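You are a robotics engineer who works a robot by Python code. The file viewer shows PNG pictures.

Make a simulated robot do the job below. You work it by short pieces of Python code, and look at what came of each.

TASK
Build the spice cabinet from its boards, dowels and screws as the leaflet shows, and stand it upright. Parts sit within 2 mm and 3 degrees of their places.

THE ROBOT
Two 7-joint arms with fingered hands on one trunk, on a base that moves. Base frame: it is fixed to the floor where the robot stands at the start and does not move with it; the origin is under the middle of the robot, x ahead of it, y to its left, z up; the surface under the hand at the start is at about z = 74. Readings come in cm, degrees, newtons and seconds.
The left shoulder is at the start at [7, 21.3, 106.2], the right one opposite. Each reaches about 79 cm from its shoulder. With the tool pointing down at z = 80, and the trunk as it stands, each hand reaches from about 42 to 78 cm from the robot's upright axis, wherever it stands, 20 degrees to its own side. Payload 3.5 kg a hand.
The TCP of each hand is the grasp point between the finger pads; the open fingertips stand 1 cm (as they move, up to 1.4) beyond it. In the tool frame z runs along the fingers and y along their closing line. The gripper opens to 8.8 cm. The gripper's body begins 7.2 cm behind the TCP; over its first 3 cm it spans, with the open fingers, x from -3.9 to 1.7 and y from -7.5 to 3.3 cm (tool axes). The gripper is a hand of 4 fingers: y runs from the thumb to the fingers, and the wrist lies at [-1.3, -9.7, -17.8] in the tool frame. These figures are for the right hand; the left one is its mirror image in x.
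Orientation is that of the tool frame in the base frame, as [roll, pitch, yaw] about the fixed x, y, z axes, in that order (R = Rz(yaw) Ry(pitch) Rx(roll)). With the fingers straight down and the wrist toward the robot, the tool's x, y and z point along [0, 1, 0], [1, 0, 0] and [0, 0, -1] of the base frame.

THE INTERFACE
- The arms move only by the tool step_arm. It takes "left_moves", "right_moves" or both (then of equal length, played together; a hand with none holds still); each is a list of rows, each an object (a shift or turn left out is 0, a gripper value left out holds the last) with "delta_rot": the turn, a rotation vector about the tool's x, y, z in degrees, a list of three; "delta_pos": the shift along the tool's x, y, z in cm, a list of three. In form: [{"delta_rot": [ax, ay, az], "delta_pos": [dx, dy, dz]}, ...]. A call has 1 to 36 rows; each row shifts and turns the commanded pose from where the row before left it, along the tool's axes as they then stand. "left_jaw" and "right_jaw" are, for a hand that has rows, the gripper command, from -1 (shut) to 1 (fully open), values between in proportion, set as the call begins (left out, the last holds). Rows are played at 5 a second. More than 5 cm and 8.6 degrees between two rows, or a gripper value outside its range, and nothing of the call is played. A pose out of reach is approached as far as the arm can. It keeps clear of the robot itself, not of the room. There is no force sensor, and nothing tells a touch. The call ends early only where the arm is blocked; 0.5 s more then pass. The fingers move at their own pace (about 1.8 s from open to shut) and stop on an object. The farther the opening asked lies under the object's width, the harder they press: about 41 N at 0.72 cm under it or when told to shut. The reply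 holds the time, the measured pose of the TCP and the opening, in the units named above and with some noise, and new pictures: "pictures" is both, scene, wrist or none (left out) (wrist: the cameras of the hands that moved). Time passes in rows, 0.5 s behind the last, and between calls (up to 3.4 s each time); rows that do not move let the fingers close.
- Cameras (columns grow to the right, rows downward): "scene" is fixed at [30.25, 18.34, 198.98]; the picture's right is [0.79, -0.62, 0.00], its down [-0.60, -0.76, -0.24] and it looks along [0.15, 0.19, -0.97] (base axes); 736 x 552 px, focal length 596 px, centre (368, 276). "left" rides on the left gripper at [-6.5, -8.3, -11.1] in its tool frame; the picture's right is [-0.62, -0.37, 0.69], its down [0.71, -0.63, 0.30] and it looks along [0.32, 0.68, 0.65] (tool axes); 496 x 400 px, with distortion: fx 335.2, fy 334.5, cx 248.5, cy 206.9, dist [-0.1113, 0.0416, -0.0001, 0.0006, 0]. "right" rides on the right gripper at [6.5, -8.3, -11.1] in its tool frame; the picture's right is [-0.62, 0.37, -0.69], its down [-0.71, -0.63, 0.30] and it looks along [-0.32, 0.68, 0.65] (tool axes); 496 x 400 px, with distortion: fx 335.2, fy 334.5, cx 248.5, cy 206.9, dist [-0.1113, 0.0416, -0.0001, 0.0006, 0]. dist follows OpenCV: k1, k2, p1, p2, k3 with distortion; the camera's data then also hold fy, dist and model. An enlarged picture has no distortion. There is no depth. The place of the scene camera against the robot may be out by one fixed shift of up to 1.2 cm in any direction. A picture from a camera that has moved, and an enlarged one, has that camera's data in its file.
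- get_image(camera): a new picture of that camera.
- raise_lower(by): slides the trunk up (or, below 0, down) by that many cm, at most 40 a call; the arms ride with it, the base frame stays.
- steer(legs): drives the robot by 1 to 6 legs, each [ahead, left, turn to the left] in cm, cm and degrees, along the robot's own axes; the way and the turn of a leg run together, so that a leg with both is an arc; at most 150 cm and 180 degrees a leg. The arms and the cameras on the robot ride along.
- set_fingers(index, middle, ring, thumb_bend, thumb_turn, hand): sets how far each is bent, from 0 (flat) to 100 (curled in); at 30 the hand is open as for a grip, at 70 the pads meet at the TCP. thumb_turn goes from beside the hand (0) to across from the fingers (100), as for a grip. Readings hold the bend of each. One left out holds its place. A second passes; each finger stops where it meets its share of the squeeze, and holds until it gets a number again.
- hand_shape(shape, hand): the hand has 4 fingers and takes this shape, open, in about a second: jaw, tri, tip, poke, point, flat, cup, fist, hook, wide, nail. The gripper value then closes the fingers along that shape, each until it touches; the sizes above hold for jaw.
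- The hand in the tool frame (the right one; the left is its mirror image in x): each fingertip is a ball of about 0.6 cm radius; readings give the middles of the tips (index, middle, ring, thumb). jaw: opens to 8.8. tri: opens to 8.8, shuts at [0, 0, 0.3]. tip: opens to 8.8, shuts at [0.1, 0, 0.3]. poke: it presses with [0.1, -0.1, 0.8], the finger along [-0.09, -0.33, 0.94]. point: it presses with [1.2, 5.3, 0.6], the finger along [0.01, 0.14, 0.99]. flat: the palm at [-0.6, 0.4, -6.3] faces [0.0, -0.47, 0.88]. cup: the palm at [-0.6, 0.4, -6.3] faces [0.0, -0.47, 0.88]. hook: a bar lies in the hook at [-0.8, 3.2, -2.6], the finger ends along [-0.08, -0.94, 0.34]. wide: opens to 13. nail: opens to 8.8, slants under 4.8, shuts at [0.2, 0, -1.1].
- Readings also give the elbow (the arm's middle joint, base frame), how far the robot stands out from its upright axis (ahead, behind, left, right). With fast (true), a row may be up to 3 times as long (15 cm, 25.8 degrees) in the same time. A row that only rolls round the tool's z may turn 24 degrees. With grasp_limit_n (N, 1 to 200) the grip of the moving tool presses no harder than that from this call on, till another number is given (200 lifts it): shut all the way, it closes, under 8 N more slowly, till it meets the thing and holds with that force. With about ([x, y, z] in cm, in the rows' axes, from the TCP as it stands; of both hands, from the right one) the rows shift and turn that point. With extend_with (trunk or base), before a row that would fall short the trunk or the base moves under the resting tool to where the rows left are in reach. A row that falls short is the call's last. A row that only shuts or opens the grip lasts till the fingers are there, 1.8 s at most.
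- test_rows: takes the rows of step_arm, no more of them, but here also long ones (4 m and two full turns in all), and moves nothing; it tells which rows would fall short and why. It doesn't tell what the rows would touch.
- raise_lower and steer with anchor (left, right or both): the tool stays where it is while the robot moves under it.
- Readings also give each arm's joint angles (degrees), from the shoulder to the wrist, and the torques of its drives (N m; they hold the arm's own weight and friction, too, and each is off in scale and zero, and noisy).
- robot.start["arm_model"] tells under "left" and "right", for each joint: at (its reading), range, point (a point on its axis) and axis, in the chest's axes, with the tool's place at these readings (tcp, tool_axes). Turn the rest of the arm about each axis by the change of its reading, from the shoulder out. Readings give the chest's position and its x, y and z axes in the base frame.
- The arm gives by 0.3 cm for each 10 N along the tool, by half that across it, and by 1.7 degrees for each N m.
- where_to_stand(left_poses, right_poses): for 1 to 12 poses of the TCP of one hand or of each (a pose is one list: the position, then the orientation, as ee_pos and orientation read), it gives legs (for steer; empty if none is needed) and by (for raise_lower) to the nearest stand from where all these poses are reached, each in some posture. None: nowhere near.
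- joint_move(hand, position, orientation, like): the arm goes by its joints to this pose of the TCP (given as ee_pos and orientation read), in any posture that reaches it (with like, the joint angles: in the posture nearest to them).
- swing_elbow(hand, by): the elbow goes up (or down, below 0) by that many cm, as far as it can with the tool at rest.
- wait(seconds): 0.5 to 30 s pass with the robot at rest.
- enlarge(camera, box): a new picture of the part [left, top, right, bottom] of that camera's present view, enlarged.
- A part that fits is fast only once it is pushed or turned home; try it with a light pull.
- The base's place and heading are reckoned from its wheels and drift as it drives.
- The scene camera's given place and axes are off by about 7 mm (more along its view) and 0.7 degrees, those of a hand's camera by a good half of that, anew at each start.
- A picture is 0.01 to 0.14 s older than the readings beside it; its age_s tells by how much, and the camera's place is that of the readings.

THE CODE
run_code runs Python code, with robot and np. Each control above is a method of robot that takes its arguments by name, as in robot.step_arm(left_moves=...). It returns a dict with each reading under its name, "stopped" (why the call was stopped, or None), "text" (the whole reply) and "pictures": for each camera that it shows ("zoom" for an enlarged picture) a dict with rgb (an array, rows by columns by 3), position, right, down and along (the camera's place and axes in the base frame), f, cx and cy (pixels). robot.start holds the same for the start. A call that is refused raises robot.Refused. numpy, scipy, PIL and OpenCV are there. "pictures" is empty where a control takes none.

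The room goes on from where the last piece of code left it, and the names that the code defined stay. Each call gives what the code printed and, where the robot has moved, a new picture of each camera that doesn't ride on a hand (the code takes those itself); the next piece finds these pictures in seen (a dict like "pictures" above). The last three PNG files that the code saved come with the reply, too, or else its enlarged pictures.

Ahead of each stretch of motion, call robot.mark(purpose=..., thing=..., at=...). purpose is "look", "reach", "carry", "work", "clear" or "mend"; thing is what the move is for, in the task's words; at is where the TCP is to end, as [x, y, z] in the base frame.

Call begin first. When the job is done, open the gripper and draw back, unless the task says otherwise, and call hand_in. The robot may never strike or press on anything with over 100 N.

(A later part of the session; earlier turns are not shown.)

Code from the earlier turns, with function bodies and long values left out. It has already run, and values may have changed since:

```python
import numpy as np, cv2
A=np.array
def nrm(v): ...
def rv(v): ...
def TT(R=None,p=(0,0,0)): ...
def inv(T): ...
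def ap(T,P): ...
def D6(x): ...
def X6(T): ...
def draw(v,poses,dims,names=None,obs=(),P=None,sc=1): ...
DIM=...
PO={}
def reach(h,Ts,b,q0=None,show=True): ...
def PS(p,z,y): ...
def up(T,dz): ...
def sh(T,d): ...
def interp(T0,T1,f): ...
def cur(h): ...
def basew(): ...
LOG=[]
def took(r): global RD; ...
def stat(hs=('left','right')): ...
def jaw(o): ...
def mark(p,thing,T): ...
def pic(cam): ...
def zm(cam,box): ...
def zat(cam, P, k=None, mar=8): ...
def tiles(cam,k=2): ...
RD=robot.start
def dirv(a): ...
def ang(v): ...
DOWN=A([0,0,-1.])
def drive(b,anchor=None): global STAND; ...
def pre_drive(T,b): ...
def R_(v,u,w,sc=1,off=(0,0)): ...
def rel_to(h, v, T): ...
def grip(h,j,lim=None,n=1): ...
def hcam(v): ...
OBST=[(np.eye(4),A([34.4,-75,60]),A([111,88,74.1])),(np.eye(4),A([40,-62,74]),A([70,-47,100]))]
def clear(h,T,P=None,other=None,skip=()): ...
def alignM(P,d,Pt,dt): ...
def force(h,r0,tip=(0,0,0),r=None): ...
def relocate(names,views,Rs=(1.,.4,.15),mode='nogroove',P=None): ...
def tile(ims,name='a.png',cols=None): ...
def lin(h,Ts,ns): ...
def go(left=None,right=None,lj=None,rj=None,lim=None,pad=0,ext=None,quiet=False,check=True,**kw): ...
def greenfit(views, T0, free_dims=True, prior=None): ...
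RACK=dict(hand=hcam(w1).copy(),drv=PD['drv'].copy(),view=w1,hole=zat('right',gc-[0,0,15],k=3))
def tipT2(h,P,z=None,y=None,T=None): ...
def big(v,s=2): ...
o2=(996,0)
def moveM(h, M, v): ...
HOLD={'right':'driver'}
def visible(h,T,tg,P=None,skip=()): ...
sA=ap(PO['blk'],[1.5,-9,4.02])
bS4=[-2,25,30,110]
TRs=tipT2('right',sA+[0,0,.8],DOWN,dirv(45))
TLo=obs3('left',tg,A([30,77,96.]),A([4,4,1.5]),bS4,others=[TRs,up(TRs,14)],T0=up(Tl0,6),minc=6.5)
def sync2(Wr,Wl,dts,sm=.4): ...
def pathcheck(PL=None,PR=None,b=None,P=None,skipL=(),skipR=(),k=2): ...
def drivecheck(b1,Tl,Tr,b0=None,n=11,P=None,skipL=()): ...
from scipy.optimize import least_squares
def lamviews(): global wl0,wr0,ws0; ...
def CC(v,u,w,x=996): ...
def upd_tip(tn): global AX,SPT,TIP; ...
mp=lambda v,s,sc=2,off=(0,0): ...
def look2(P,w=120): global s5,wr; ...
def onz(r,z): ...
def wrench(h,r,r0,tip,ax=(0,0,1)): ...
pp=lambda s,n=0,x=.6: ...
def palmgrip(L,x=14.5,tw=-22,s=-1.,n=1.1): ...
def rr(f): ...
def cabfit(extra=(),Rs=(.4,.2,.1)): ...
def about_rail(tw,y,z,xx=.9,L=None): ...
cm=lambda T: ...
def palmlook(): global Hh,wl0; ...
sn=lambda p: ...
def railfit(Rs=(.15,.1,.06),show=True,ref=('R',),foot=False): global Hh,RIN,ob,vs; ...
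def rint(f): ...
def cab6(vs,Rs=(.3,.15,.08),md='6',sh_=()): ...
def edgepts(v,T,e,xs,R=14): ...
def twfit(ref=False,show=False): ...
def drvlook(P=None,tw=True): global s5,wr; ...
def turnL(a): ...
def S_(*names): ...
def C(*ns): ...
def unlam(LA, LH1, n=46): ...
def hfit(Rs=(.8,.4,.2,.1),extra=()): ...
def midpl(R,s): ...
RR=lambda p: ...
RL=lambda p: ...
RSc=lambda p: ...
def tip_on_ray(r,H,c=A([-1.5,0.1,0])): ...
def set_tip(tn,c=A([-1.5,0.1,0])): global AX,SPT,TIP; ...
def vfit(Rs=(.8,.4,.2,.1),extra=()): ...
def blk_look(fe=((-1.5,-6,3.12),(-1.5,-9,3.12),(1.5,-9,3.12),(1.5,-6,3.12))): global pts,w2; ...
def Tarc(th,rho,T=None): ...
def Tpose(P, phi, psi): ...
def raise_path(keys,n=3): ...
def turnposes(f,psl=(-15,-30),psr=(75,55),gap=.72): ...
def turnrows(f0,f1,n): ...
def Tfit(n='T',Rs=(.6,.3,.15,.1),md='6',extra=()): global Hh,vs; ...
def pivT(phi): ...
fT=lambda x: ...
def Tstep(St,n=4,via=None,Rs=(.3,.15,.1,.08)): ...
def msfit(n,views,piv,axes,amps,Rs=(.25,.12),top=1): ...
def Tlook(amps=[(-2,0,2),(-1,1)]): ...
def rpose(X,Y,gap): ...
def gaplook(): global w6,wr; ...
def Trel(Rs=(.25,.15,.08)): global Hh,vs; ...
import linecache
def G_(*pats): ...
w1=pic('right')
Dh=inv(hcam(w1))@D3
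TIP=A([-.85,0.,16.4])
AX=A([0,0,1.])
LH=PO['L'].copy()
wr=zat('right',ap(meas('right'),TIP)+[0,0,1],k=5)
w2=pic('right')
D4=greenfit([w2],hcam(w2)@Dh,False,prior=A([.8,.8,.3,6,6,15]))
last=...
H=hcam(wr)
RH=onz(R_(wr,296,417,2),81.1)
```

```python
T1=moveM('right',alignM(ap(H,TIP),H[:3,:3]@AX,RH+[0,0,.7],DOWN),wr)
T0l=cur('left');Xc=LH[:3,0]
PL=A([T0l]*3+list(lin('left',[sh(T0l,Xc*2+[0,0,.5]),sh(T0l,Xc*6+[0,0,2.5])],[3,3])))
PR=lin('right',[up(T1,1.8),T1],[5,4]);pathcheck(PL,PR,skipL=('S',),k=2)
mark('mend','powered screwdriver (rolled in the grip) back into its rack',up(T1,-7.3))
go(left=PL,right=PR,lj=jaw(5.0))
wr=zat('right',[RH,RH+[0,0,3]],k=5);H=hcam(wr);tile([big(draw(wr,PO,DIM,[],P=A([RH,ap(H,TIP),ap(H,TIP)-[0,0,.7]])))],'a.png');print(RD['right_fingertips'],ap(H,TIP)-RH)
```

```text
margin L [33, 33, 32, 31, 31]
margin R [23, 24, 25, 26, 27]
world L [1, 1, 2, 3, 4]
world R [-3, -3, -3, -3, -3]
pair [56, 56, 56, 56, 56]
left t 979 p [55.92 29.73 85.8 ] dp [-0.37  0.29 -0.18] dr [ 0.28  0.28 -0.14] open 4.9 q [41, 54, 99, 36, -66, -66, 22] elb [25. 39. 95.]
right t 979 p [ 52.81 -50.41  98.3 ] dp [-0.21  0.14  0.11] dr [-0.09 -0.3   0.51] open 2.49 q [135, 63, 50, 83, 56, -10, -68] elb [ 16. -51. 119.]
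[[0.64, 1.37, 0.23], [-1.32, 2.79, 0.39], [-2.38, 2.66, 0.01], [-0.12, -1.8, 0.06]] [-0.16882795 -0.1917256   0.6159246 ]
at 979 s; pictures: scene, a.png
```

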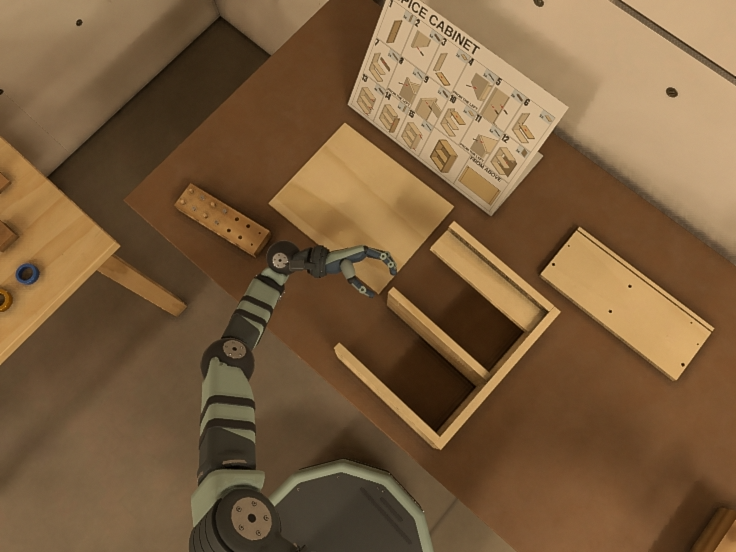

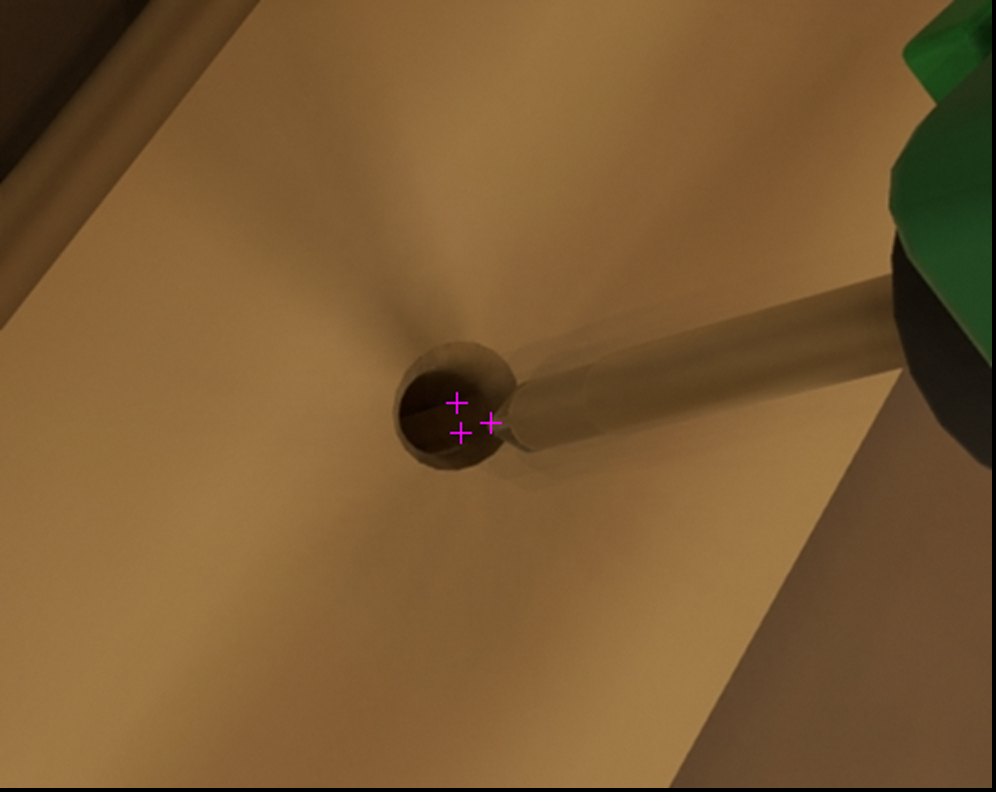

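```python
T0=sh(cur('right'),[.17,.19,0]);r0=RD
go(right=lin('right',[up(T0,-.3),up(T0,-2),up(T0,-6.9)],[1,3,6]),quiet=True);print(force('right',r0),RD['right_fingertips'])
grip('right',jaw(5.6),n=4)
w1=pic('right');D3=greenfit([w1],RACK['hand2']@RACK['Dh2']@D6([0,0,0,0,0,8]),False,prior=A([.3,.3,.15,2,2,10]));print('drv in hand',(inv(hcam(w1))@D3).round(3),D3.round(3))
tile([big(w1),big(draw(w1,{'drv':D3},DIM,['drv']))],'a.png')
```

```text
[ 1.6 -2.4 -3.8] [[0.64, 1.37, 0.23], [-1.27, 2.72, 0.28], [-2.42, 2.48, -0.01], [0.09, -1.87, 0.1]]
right open 5.58 [[0.44, 3.39, 0.2], [-0.84, 3.5, 0.28], [-2.28, 3.54, 0.01], [-0.08, -3.48, 0.26]] [45.0, 44.0, 45.0, 45.0, 99.0]
green med 0.087 [-0.15  0.14 -0.16 -0.53 -1.65  0.55 -0.   -0.    0.  ]
drv in hand [[-1.580e-01 -9.860e-01 -5.700e-02 -1.198e+00]
 [ 9.870e-01 -1.580e-01  3.000e-03 -9.450e-01]
 [-1.200e-02 -5.600e-02  9.980e-01 -5.553e+00]
 [ 0.000e+00  0.000e+00  0.000e+00  1.000e+00]] [[ 9.7300e-01 -2.3300e-01  7.0000e-03  5.2042e+01]
 [-2.3300e-01 -9.7300e-01 -4.0000e-03 -5.1455e+01]
 [ 8.0000e-03  2.0000e-03 -1.0000e+00  9.6734e+01]
 [ 0.0000e+00  0.0000e+00  0.0000e+00  1.0000e+00]]
at 984 s; pictures: scene, a.png
```

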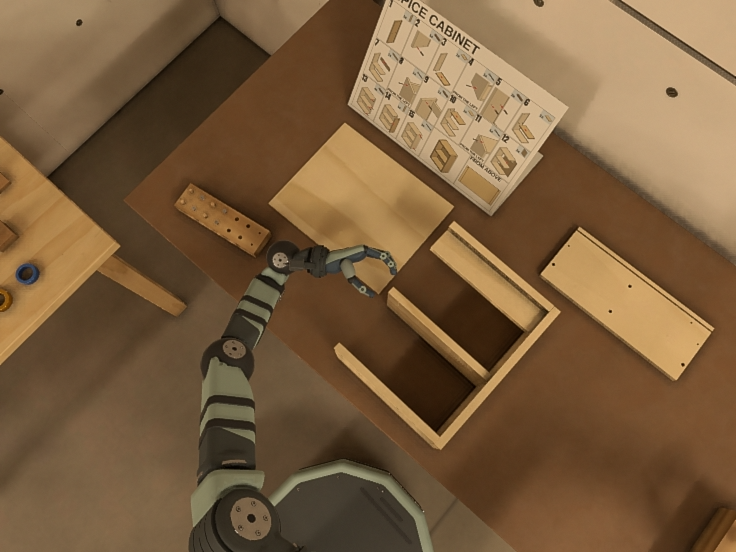

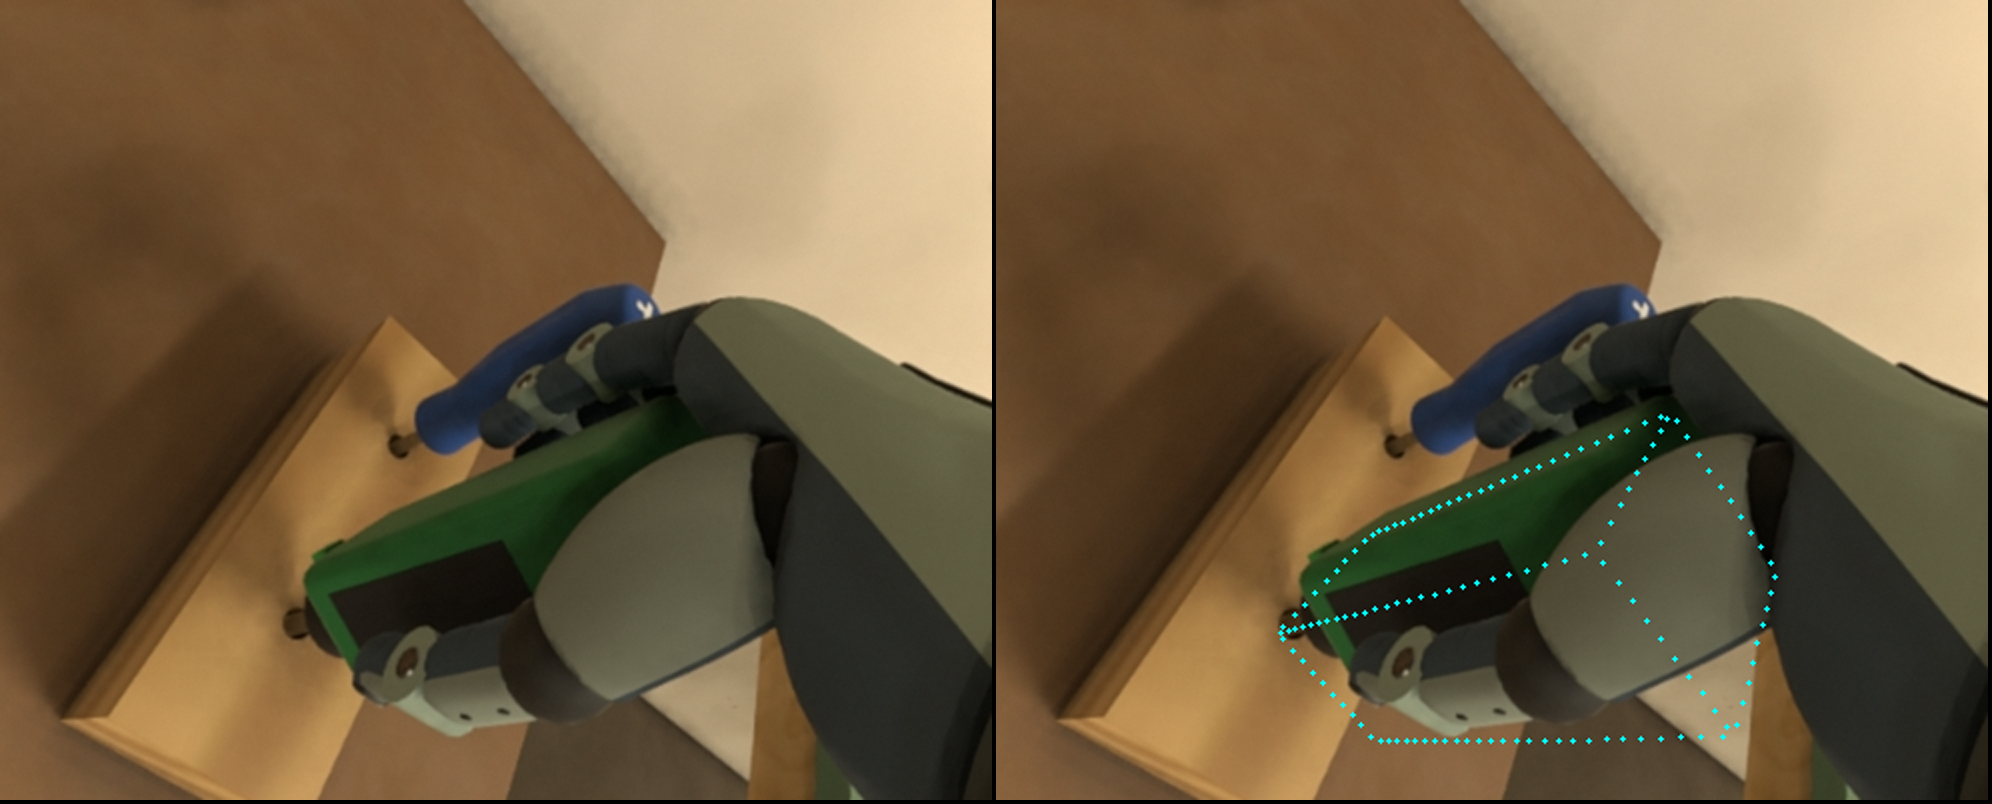

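```python
S_('pfit','onplane','R_')
v2=RACK['view2'];Dw=PS([52.74,-51.15,96.55],DOWN,dirv(-94.3));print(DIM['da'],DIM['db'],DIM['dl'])
wz=zm('right',[130,180,370,373])
tile([big(draw(v2,{'drv':Dw},DIM,['drv'])),big(wz)],'a.png')
```

```text
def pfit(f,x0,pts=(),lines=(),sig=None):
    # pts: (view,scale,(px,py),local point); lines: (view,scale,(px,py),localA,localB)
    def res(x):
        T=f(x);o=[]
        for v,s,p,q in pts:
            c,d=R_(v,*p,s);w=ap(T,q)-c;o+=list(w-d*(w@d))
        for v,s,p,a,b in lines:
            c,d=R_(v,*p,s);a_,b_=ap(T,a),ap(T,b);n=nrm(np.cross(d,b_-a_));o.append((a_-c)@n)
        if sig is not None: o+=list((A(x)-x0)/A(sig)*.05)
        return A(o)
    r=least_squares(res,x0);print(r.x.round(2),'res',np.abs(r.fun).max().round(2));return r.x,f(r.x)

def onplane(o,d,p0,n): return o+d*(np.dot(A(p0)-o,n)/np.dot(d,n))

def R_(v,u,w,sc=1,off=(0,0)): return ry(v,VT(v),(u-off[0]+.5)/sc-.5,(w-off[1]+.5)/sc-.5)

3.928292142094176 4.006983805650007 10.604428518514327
at 984 s; pictures: a.png
```

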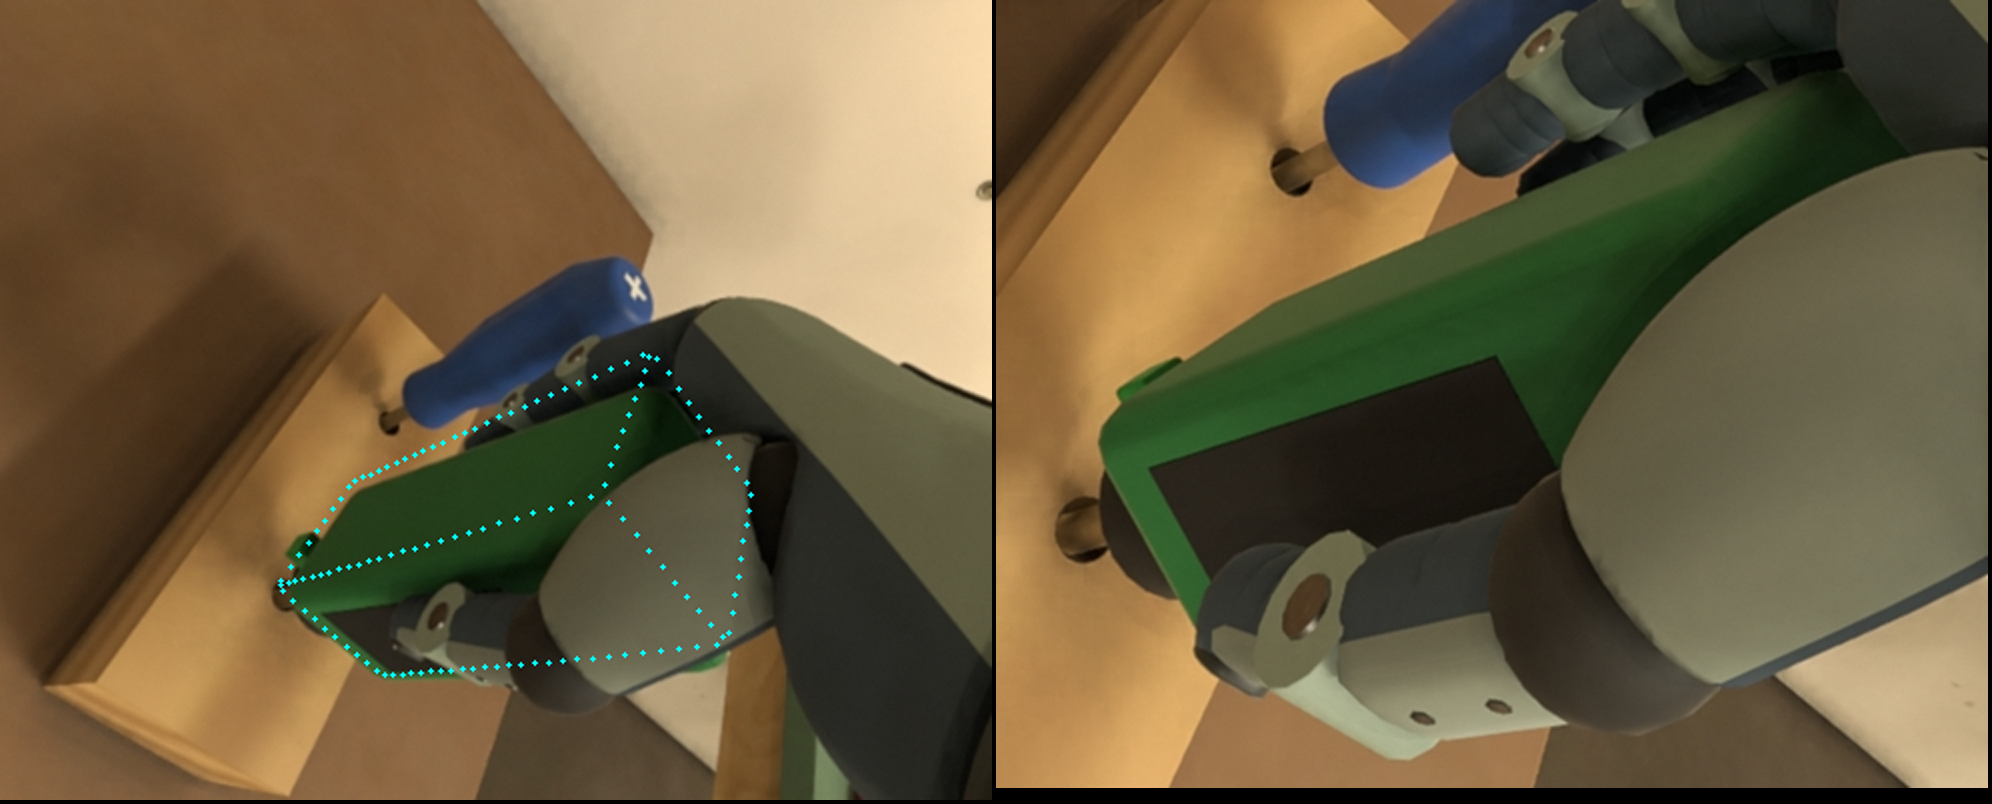

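```python
RZ=lambda p:R_(wz,*p,2,o2)
for a,b in(((1149,467),(1208,582)),((1495,355),(1555,462))):
    n=np.cross(RZ(a)[1],RZ(b)[1]);d=nrm(np.cross(n,[0,0,1]));print(ang(d),ang(-d))
n=nrm(np.cross(RZ((1149,467))[1],RZ((1495,355))[1]));print('tilt',np.degrees(n[2]))
H=hcam(wz);print('hand y',ang(H[:3,1]),H[:3,2].round(3),H[:3,3])
print('hole',onz(RZ((1086,531)),81.1))
def sil(T,feats):
    a,b,l,r=DIM['da'],DIM['db'],DIM['dl'],.45;out=[]
    for o_,d_ in feats:
        oo=ap(inv(T),o_);dd=d_@T[:3,:3];t0=(A([0,0,l/2])-oo)@dd;ts=t0+np.linspace(-8,8,641)
        Q=np.abs(oo+ts[:,None]*dd-[0,0,l/2])-[a/2-r,b/2-r,l/2-r]
        out.append((np.linalg.norm(np.maximum(Q,0),axis=1)+np.minimum(Q.max(1),0)).min()-r)
    return A(out)
Fs=[RZ(p) for p in((1285,298),(1500,208),(1800,85),(1230,331),(1112,478),(1190,615),(1102,432))]
hz=onz(RZ((1086,531)),81.1)
f=lambda x:TT(None,hz)@TT(rv([x[0],x[1],0]))@PS([0,0,15.3+x[3]],DOWN,dirv(x[2]-90))
s=least_squares(lambda x:np.r_[sil(f(x),Fs)/.03,x[:2]/1.5,x[3]/.2],[0,0,-25,0]);print(s.x.round(2),s.fun.round(1));D3=f(s.x);print((inv(H)@D3).round(2))
tile([big(draw(wz,{'drv':D3},DIM,['drv']))],'a.png')
```

```text
62.34099596811617 -117.65900403188385
65.14794055295235 -114.85205944704765
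tilt -0.18356515737201742
hand y -4.345607286888375 [ 0.009  0.053 -0.999] [ 53.12218542 -50.04012866  91.25686   ]
hole [ 52.90024271 -51.11916907  81.1       ]
[  1.48   1.49 -23.06   0.07] [ 1.2  0.4 -1.2  1.4 -1.1  0.6 -0.1  1.   1.   0.4]
[[-0.32 -0.95 -0.03 -1.18]
 [ 0.95 -0.32 -0.03  0.31]
 [ 0.02 -0.04  1.   -5.28]
 [ 0.    0.    0.    1.  ]]
at 984 s; pictures: a.png
```

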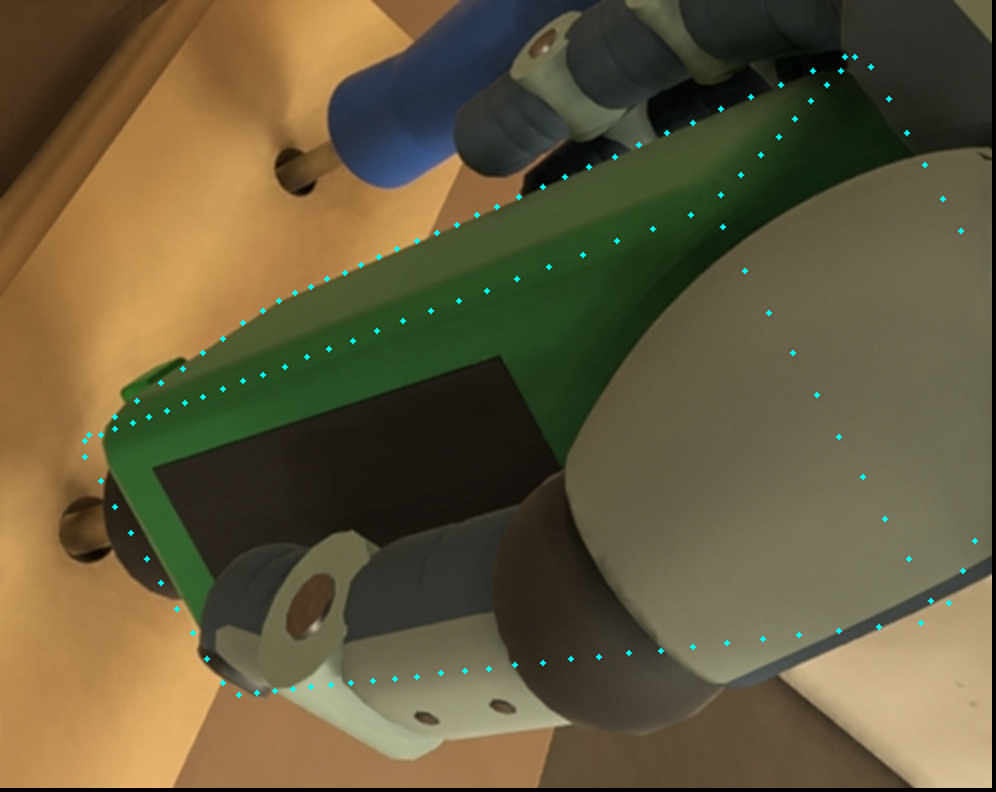

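```python
ax0=ap(D3,[0,0,5.3]);print(ax0)
axp=(ax0+[52.9,-51.12,ax0[2]])/2
Tg=PS([axp[0],axp[1],91.2],DOWN,dirv(-25))@TT(None,[.4,0,0]);Tgc=rel_to('right',wz,Tg)
reach('right',[Tg,up(Tg,11)],basew(),RD['right_joint angles'])
mark('mend','powered screwdriver (new grip)',Tg)
go(right=lin('right',[Tgc],[5]),quiet=True)
wz=zm('right',[130,180,370,373]);print(RD['right_fingertips']);H=hcam(wz);print((inv(H)@D3).round(2))
tile([big(draw(wz,{'drv':D3},DIM,['drv'])),big(pic('right'))],'a.png')
```

```text
[ 53.16160699 -51.37942346  91.16811894]
 q [126.  60.  47.  89.  54.   9. -45.] err 0.0 mar 30 elb [ 18. -50. 118.] wr [ 44. -48. 109.]
 q [142.  53.  42.  83.  63.  -4. -45.] err 0.0 mar 21 elb [ 18. -48. 124.] wr [ 44. -48. 120.]
[[0.53, 3.27, 0.3], [-0.85, 3.43, 0.27], [-2.19, 3.36, 0.02], [-0.08, -3.48, 0.26]]
[[ 0.03 -1.    0.01 -0.36]
 [ 1.    0.03 -0.04  0.47]
 [ 0.03  0.01  1.   -5.27]
 [ 0.    0.    0.    1.  ]]
at 985 s; pictures: scene, a.png
```

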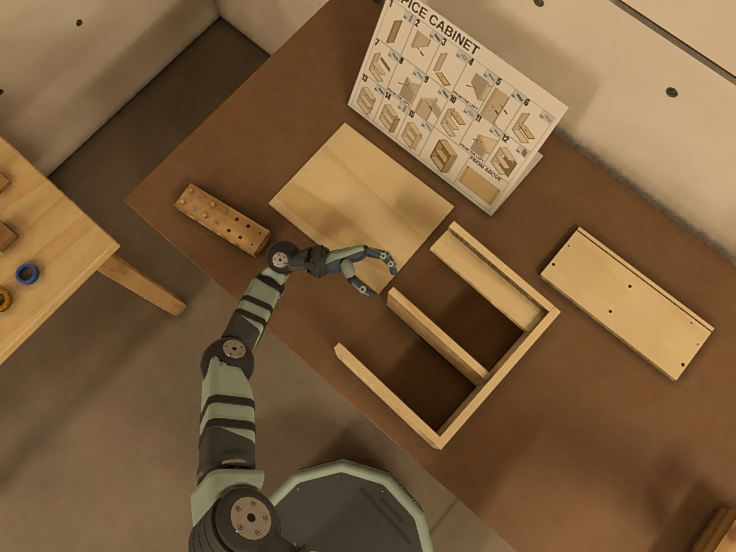

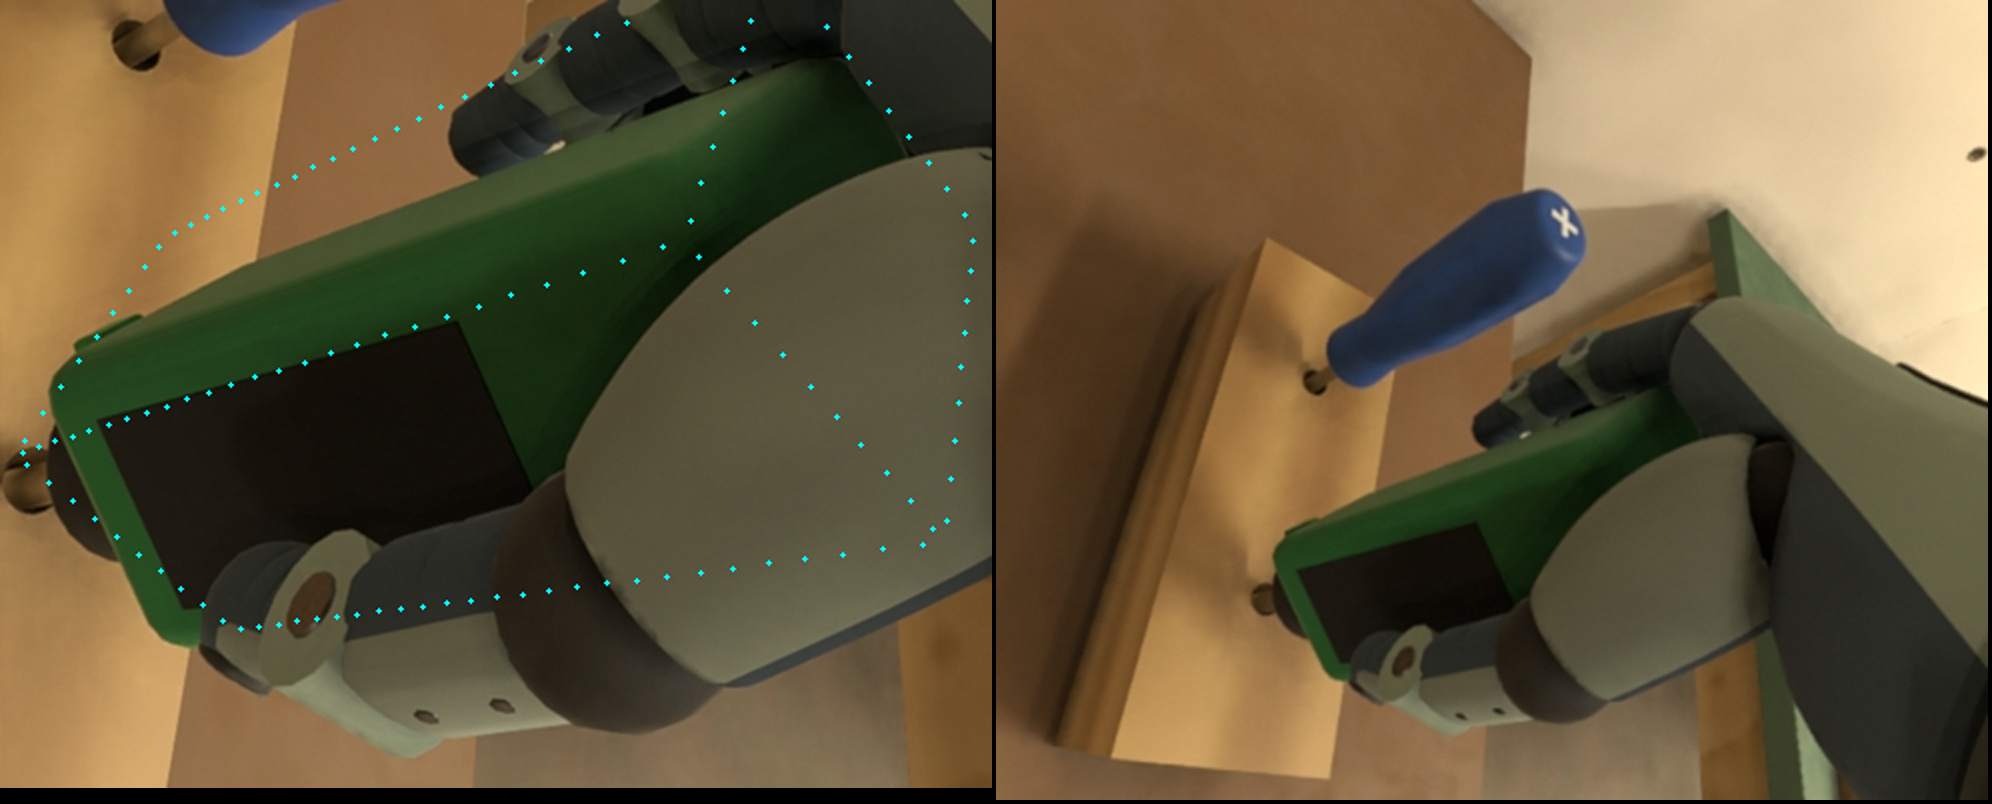

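```python
RZ=lambda p:R_(wz,*p,2)
def drv_yaw(*es):
    o_=[]
    for a,b in es:
        n=np.cross(RZ(a)[1],RZ(b)[1]);d=nrm(np.cross(n,[0,0,1]));o_.append((ang(d)-90+90)%180-90)
    print('yaw',np.round(o_,1),'hand',round(ang(hcam(wz)[:3,1]),1));return np.mean(o_)
yd=drv_yaw(((98,420),(182,607)),((458,321),(530,485)))
def drv_fit(ps,hz,yd):
    Fs=[RZ(p) for p in ps]
    f=lambda x:TT(None,hz)@TT(rv([x[0],x[1],0]))@PS([0,0,15.3+x[3]],DOWN,dirv(x[2]-90))
    s=least_squares(lambda x:np.r_[sil(f(x),Fs)/.03,x[:2]/1.5,(x[2]-yd)/1.5,x[3]/.2],[0,0,yd,0]);print(s.x.round(2),s.fun.round(1));D=f(s.x);print((inv(hcam(wz))@D).round(2));return D,s.x[2]
hz=onz(RZ((34,480)),81.1);print(hz)
D3,yd=drv_fit(((255,263),(500,172),(800,60),(200,290),(62,440),(140,610),(170,644)),hz,yd)
ax0=ap(D3,[0,0,5.3]);axp=(ax0+[hz[0],hz[1],ax0[2]])/2;print(ax0,D3[:3,3])
Tg=PS([axp[0],axp[1],91.9],DOWN,dirv(yd))@TT(None,[.4,0,0]);Tgc=rel_to('right',wz,Tg)
reach('right',[Tg,up(Tg,11)],basew(),RD['right_joint angles'])
```

```text
yaw [-49.9 -50.6] hand -24.9
[ 52.81281083 -51.1568096   81.1       ]
[  0.26  -1.22 -49.46   0.28] [-0.6  0.1  0.9 -1.3  0.1 -0.5  1.1  0.2 -0.8  0.5  1.4]
[[-0.42 -0.91  0.01 -0.44]
 [ 0.91 -0.42  0.02 -0.4 ]
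 [-0.01  0.01  1.   -5.48]
 [ 0.    0.    0.    1.  ]]
[ 52.59469097 -51.20260529  91.37587581] [ 52.4822175  -51.22621983  96.67462964]
 q [134.  41.  26.  89.  54.   5.  -7.] err 0.0 mar 30 elb [ 23. -45. 124.] wr [ 46. -44. 110.]
 q [146.  36.  24.  83.  61.  -9. -12.] err 0.0 mar 23 elb [ 21. -42. 129.] wr [ 46. -44. 121.]
at 985 s; pictures: none, as the robot has not moved
```

```python
T0=cur('right')
go(right=lin('right',[up(T0,.9),up(Tgc,.2),up(Tgc,-.1)],[2,5,1]),quiet=True)
wz=zm('right',[110,180,350,373]);print(RD['right_fingertips']);H=hcam(wz);print((inv(H)@D3).round(2))
tile([big(draw(wz,{'drv':D3},DIM,['drv'])),big(pic('right'))],'a.png')
```

```text
[[0.47, 3.43, 0.27], [-0.85, 3.43, 0.27], [-2.19, 3.36, 0.02], [0.02, -3.39, 0.16]]
[[ 0.01 -1.    0.02 -0.74]
 [ 1.    0.01  0.01 -0.09]
 [-0.01  0.02  1.   -4.83]
 [ 0.    0.    0.    1.  ]]
at 987 s; pictures: scene, a.png
```

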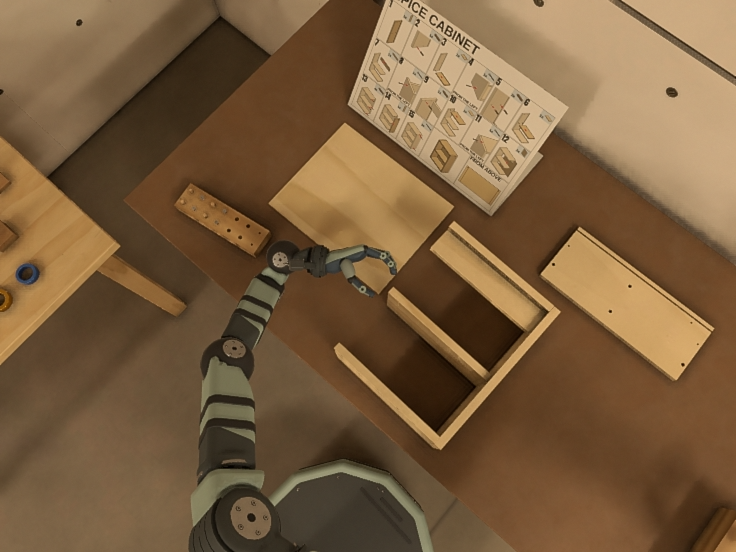

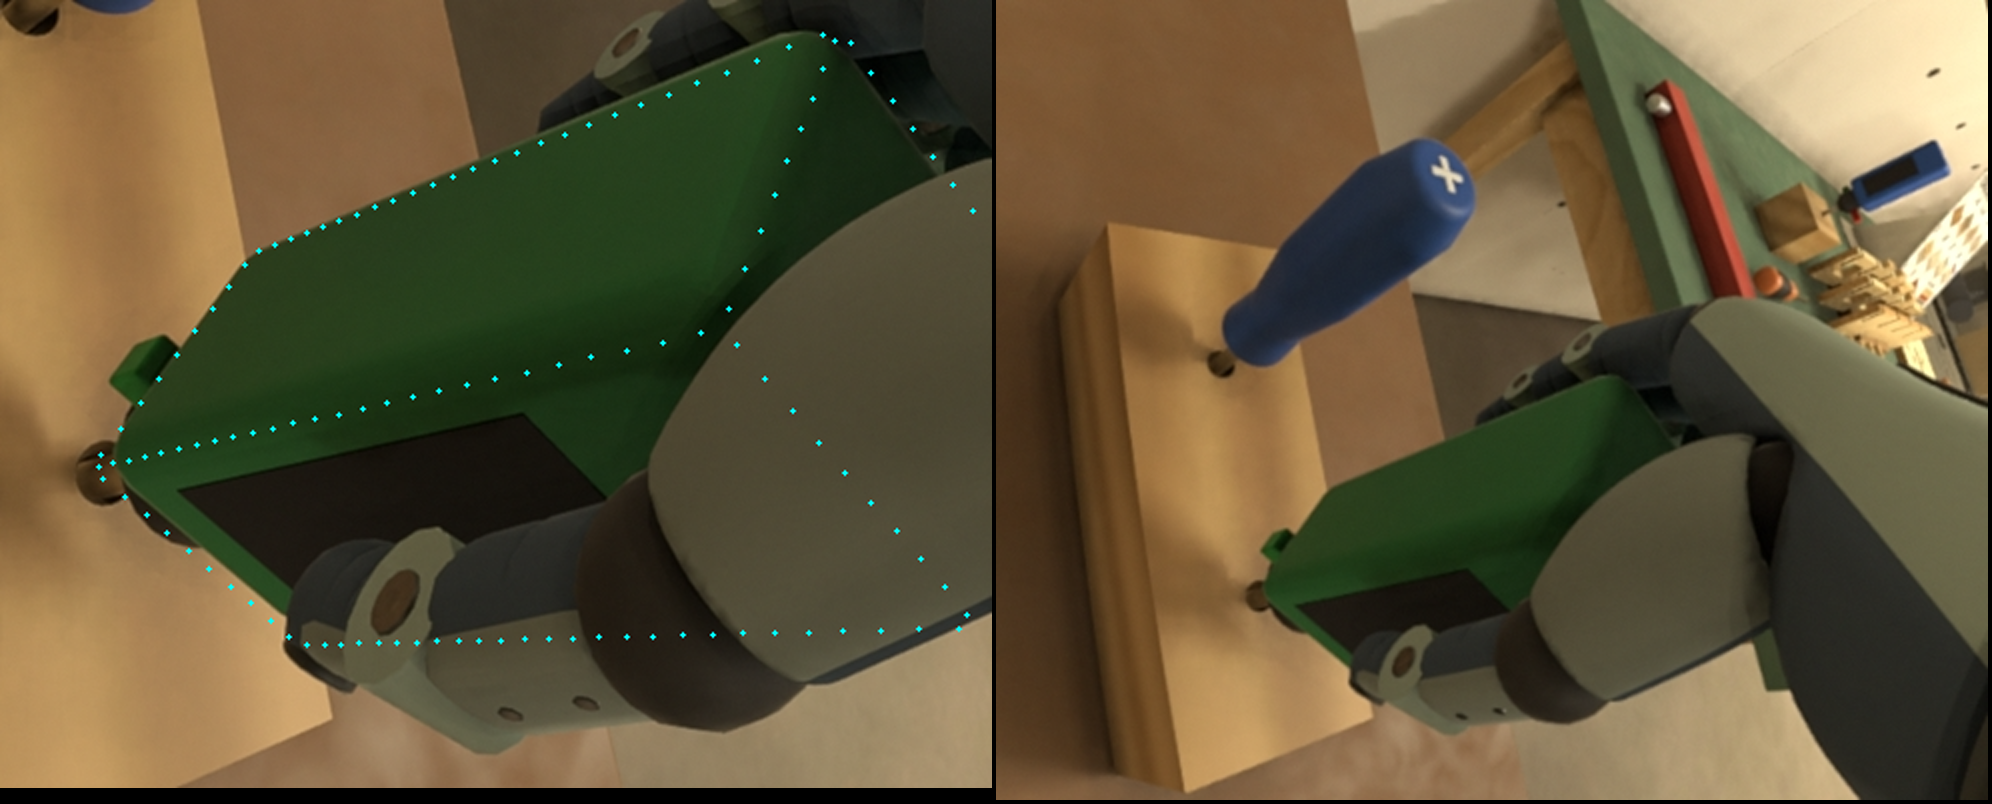

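```python
yd=drv_yaw(((178,490),(292,590)),((524,413),(605,496)))
hz=onz(RZ((108,472)),81.1)
D3,yd=drv_fit(((262,250),(500,148),(770,35),(200,325),(150,502),(275,605),(114,460),(900,115)),hz,yd)
a_=ap(inv(hcam(wz))@D3,[0,0,4.85]);print(a_)
go(right=lin('right',[cur('right')@TT(None,[a_[0]+.4,a_[1],0])],[1]),rj=-1,lim=200,pad=7,quiet=True)
print(RD['right_fingertips']);w1=pic('right');RACK['hand2']=hcam(w1).copy();RACK['view2']=w1
tile([big(w1)],'a.png')
```

```text
yaw [-50.2 -50.1] hand -49.8
[ -0.29  -0.52 -49.64   0.45] [-0.8  0.5  0.7 -1.7  1.4  0.3 -0.5  0.3 -0.2 -0.3  0.3  2.2]
[[ 0.   -1.    0.01 -0.37]
 [ 1.    0.    0.01 -0.08]
 [-0.01  0.01  1.   -5.  ]
 [ 0.    0.    0.    1.  ]]
[-0.34816942 -0.03550628 -0.15472873]
[[0.61, 2.29, 0.33], [-0.86, 2.29, 0.26], [-2.34, 2.31, -0.04], [0.02, -2.38, 0.27]]
at 990 s; pictures: scene, a.png
```

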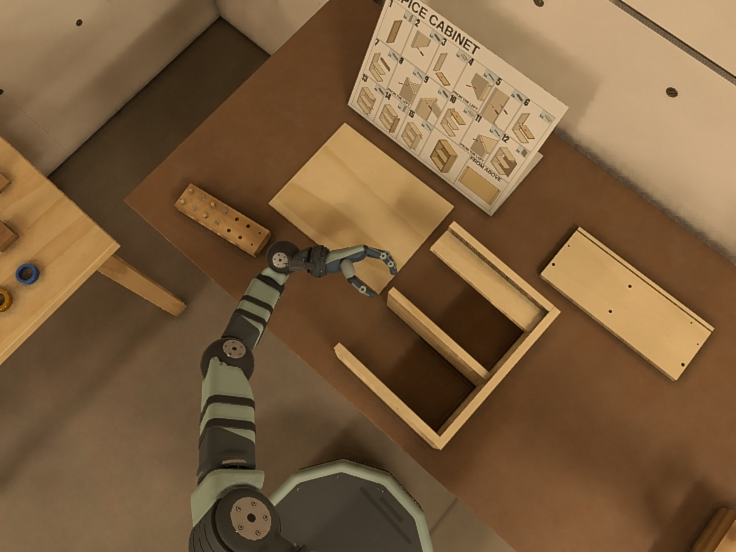

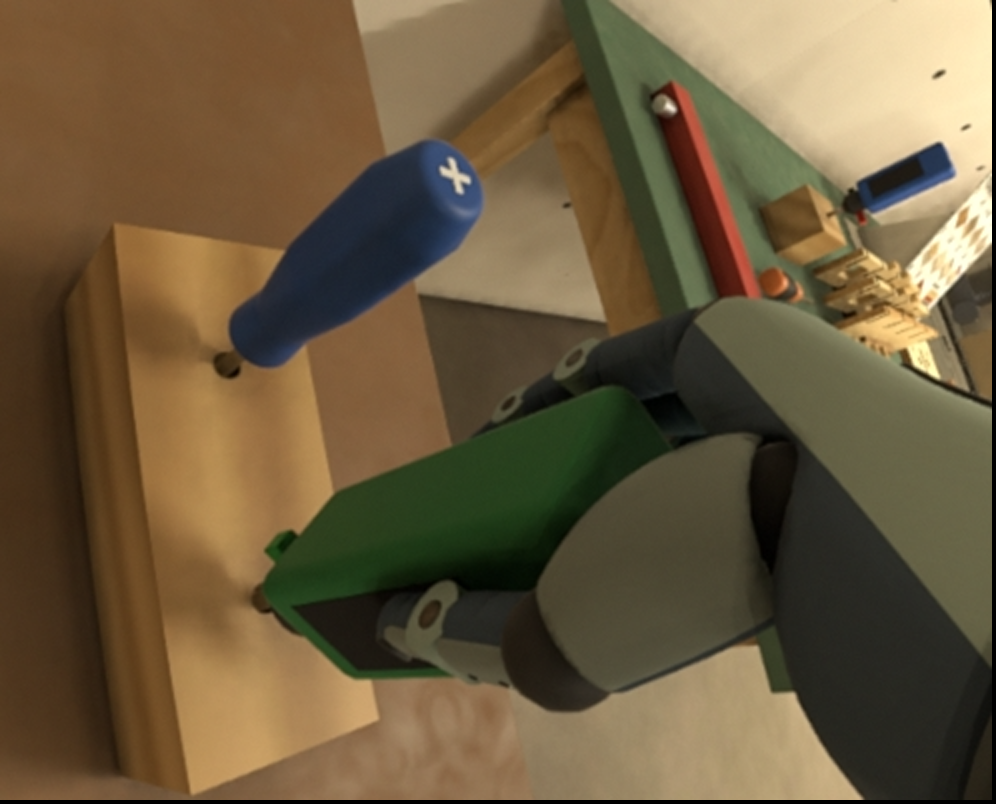

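```python
TIP=A([-.4,0.,16.9]);AX=A([0,0,1.]);SPT=TIP+AX*3.15;HOLD['right']='driver'
s=hfit(Rs=(.3,.1));LH=PO['L'].copy()
print(sA,ap(inv(PO['blk']),sA).round(2));TLo0=TLo.copy();sA0=sA.copy()
def screw_plan(i,j):
    global sA,TRs,TLo
    sA=ap(PO['blk'],[i,j,4.02])+[.2,0,.1];TRs=tipT2('right',sA+[0,0,.8],DOWN,dirv(45));TLo=sh(TLo0,(sA-sA0)*[1,1,0])
    bS=list(A(bS4)+[0,(sA-sA0)[1]*.7,0,0])
    print(sA,bS);reach('right',[up(TRs,14),TRs],bS);reach('left',[up(TLo,9),TLo],bS)
    print('clear',clear('left',TLo),clear('left',TLo,other=TRs),visible('left',TLo,A([sA,sA+[0,0,3]]),PO,()));return bS
bS=screw_plan(-1.5,0)
TLp=up(pre_drive(TLo,bS),9);TRp_=pre_drive(up(TRs,15),bS);print(TLp[:3,3],TRp_[:3,3],ap(TRp_,TIP))
drivecheck(bS,TLp,TRp_)
T0l=cur('left');T0r=cur('right');print(T0l[:3,3])
```

```text
cab moved [-0.03  0.   -0.    0.    0.04  0.  ] origin [38.66  1.28 73.98]
[48.05248484 57.57076506 78.00455114] [ 1.27 -9.05  4.02]
[44.13570014 66.09050163 78.10455114] [np.float64(-2.0), np.float64(30.963815595494857), np.float64(30.0), np.float64(110.0)]
 q [134. -10.  63.  59.  60. -24. -28.] err 0.0 mar 13 elb [ 30.  33. 129.] wr [ 38.  59. 128.]
 q [117.  -4.  68.  73.  58.   0. -24.] err 0.0 mar 19 elb [ 35.  33. 123.] wr [ 38.  59. 114.]
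 q [ 81.  66.  83.  82.  -2. -33. -24.] err 0.0 mar 62 elb [ -7.  83. 107.] wr [20. 92. 99.]
 q [ 73.  59.  73.  71. -21. -35. -21.] err 0.0 mar 63 elb [ -4.  82. 104.] wr [20. 92. 90.]
clear 5.40248757117871 5.40248757117871 True
[63.02694084 16.74346383 95.99681595] [ 58.96859797  -0.3002707  110.80455114] [59.03491855 -0.69473436 93.90455114]
[[ 7  7  9 13 16 16 17 16 15 14 14]
 [ 3  5  5  5  4  8 14 16 14 13 13]
 [ 1  2  2  2  2  2  2  1  0 -1 -2]]
[56.28926921 29.43792445 85.97640967]
at 990 s; pictures: 3184_zoom.png
```

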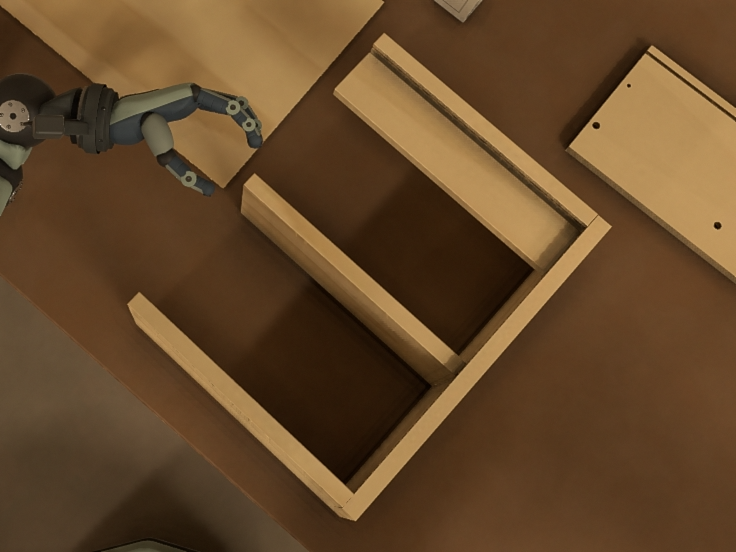

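```python
S_('drivecheck','worldclear');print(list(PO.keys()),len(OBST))
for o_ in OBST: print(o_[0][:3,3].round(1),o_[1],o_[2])
```

```text
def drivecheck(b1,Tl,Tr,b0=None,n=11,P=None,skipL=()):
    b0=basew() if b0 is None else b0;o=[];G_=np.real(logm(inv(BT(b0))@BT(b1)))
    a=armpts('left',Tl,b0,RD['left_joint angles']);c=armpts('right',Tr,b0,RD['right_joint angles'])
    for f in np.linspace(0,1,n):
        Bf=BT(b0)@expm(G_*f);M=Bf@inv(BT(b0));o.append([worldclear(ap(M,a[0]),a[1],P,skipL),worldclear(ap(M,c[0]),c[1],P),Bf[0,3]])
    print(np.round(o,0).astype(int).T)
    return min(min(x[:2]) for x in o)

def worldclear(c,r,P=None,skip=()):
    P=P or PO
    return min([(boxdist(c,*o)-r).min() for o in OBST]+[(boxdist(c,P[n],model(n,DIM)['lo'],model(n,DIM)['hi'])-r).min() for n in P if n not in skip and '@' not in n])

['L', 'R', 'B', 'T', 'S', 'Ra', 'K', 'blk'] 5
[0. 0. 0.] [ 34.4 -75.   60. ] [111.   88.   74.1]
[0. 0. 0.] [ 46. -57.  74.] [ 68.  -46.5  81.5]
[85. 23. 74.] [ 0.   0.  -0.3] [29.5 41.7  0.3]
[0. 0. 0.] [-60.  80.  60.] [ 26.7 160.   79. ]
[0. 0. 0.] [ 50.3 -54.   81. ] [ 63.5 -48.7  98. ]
at 990 s; pictures: none, as the robot has not moved
```

```python
TRp_=pre_drive(up(TRs,15),bS)
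Wr=[up(T0r,5),up(T0r,11),up(interp(up(T0r,14),TRp_,.2),3),up(interp(up(T0r,14),TRp_,.6),2),TRp_]
Wl=[up(T0l,1.5),up(T0l,5),up(interp(T0l,TLp,.3),6),up(interp(T0l,TLp,.7),3),TLp]
PR,PL=sync2(Wr,Wl,[.8,.6,.6,1.,1.]);print(len(PR));pathcheck(PL,PR,k=2)
print([ap(T,TIP).round(0).tolist() for T in PR[::3]])
mark('reach','screw for the top',TRs)
go(left=PL,right=PR);print(RD['right_fingertips'])
drive(bS)
vR=tiles('right');vL=tiles('left')
relocate(['K','blk'],vR+vL)
tile([big(draw(pic('right'),PO,DIM)),big(draw(pic('left'),PO,DIM))],'a.png');stat();print(RD['right_fingertips'])
```

```text
22
margin L [31, 31, 31, 32, 37, 46, 52, 56, 60, 62, 63, 63]
margin R [30, 29, 27, 25, 22, 19, 19, 20, 22, 24, 14, 12]
world L [3, 3, 3, 4, 5, 6, 7, 7, 7, 7, 7, 7]
world R [-3, -3, -3, -3, -2, 6, 13, 16, 16, 9, 3, 3]
pair [53, 53, 53, 53, 53, 52, 50, 43, 35, 25, 17, 16]
[[53.0, -51.0, 75.0], [53.0, -51.0, 79.0], [53.0, -51.0, 84.0], [54.0, -45.0, 91.0], [55.0, -33.0, 93.0], [57.0, -21.0, 94.0], [58.0, -9.0, 94.0], [59.0, -1.0, 94.0]]
left t 995 p [62.7  17.05 95.72] dp [-0.33  0.3  -0.28] dr [ 0.41  0.27 -0.06] open 4.9 q [105, 61, 42, 82, -27, -30, -8] elb [ 28.  41. 112.]
right t 995 p [ 58.56   0.14 110.66] dp [-0.41  0.44 -0.14] dr [-0.18 -0.13  0.5 ] open 2.58 q [139, -11, 58, 61, 55, -29, -24] elb [ 27. -19. 130.]
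[[0.7, 2.3, 0.4], [-0.78, 2.34, 0.32], [-2.15, 2.14, 0.01], [0.23, -2.31, 0.29]]
base [ -2.4  30.5  29.7 109.7]
edges 219 med 0.006 p90 0.025 | pts 0 med 0.000 max 0.000
stand 18 shift at work [ 0.44  0.34 -0.  ] yaw 0.55 [0.12 0.05 0.08]
left t 998 p [36.6  82.08 95.79] dp [-0.18 -0.2  -0.21] dr [-0.01  0.4  -0.26] open 4.9 q [106, 61, 42, 82, -27, -30, -8] elb [ -6.  82. 112.]
right t 998 p [ 43.06  65.96 110.74] dp [-0.39 -0.11 -0.06] dr [-0.07 -0.35  0.  ] open 2.57 q [139, -10, 58, 61, 55, -29, -24] elb [ 28.  32. 130.]
[[0.71, 2.41, 0.35], [-0.79, 2.34, 0.47], [-2.18, 2.26, -0.05], [-0.02, -2.38, 0.17]]
at 999 s; pictures: scene, a.png
```

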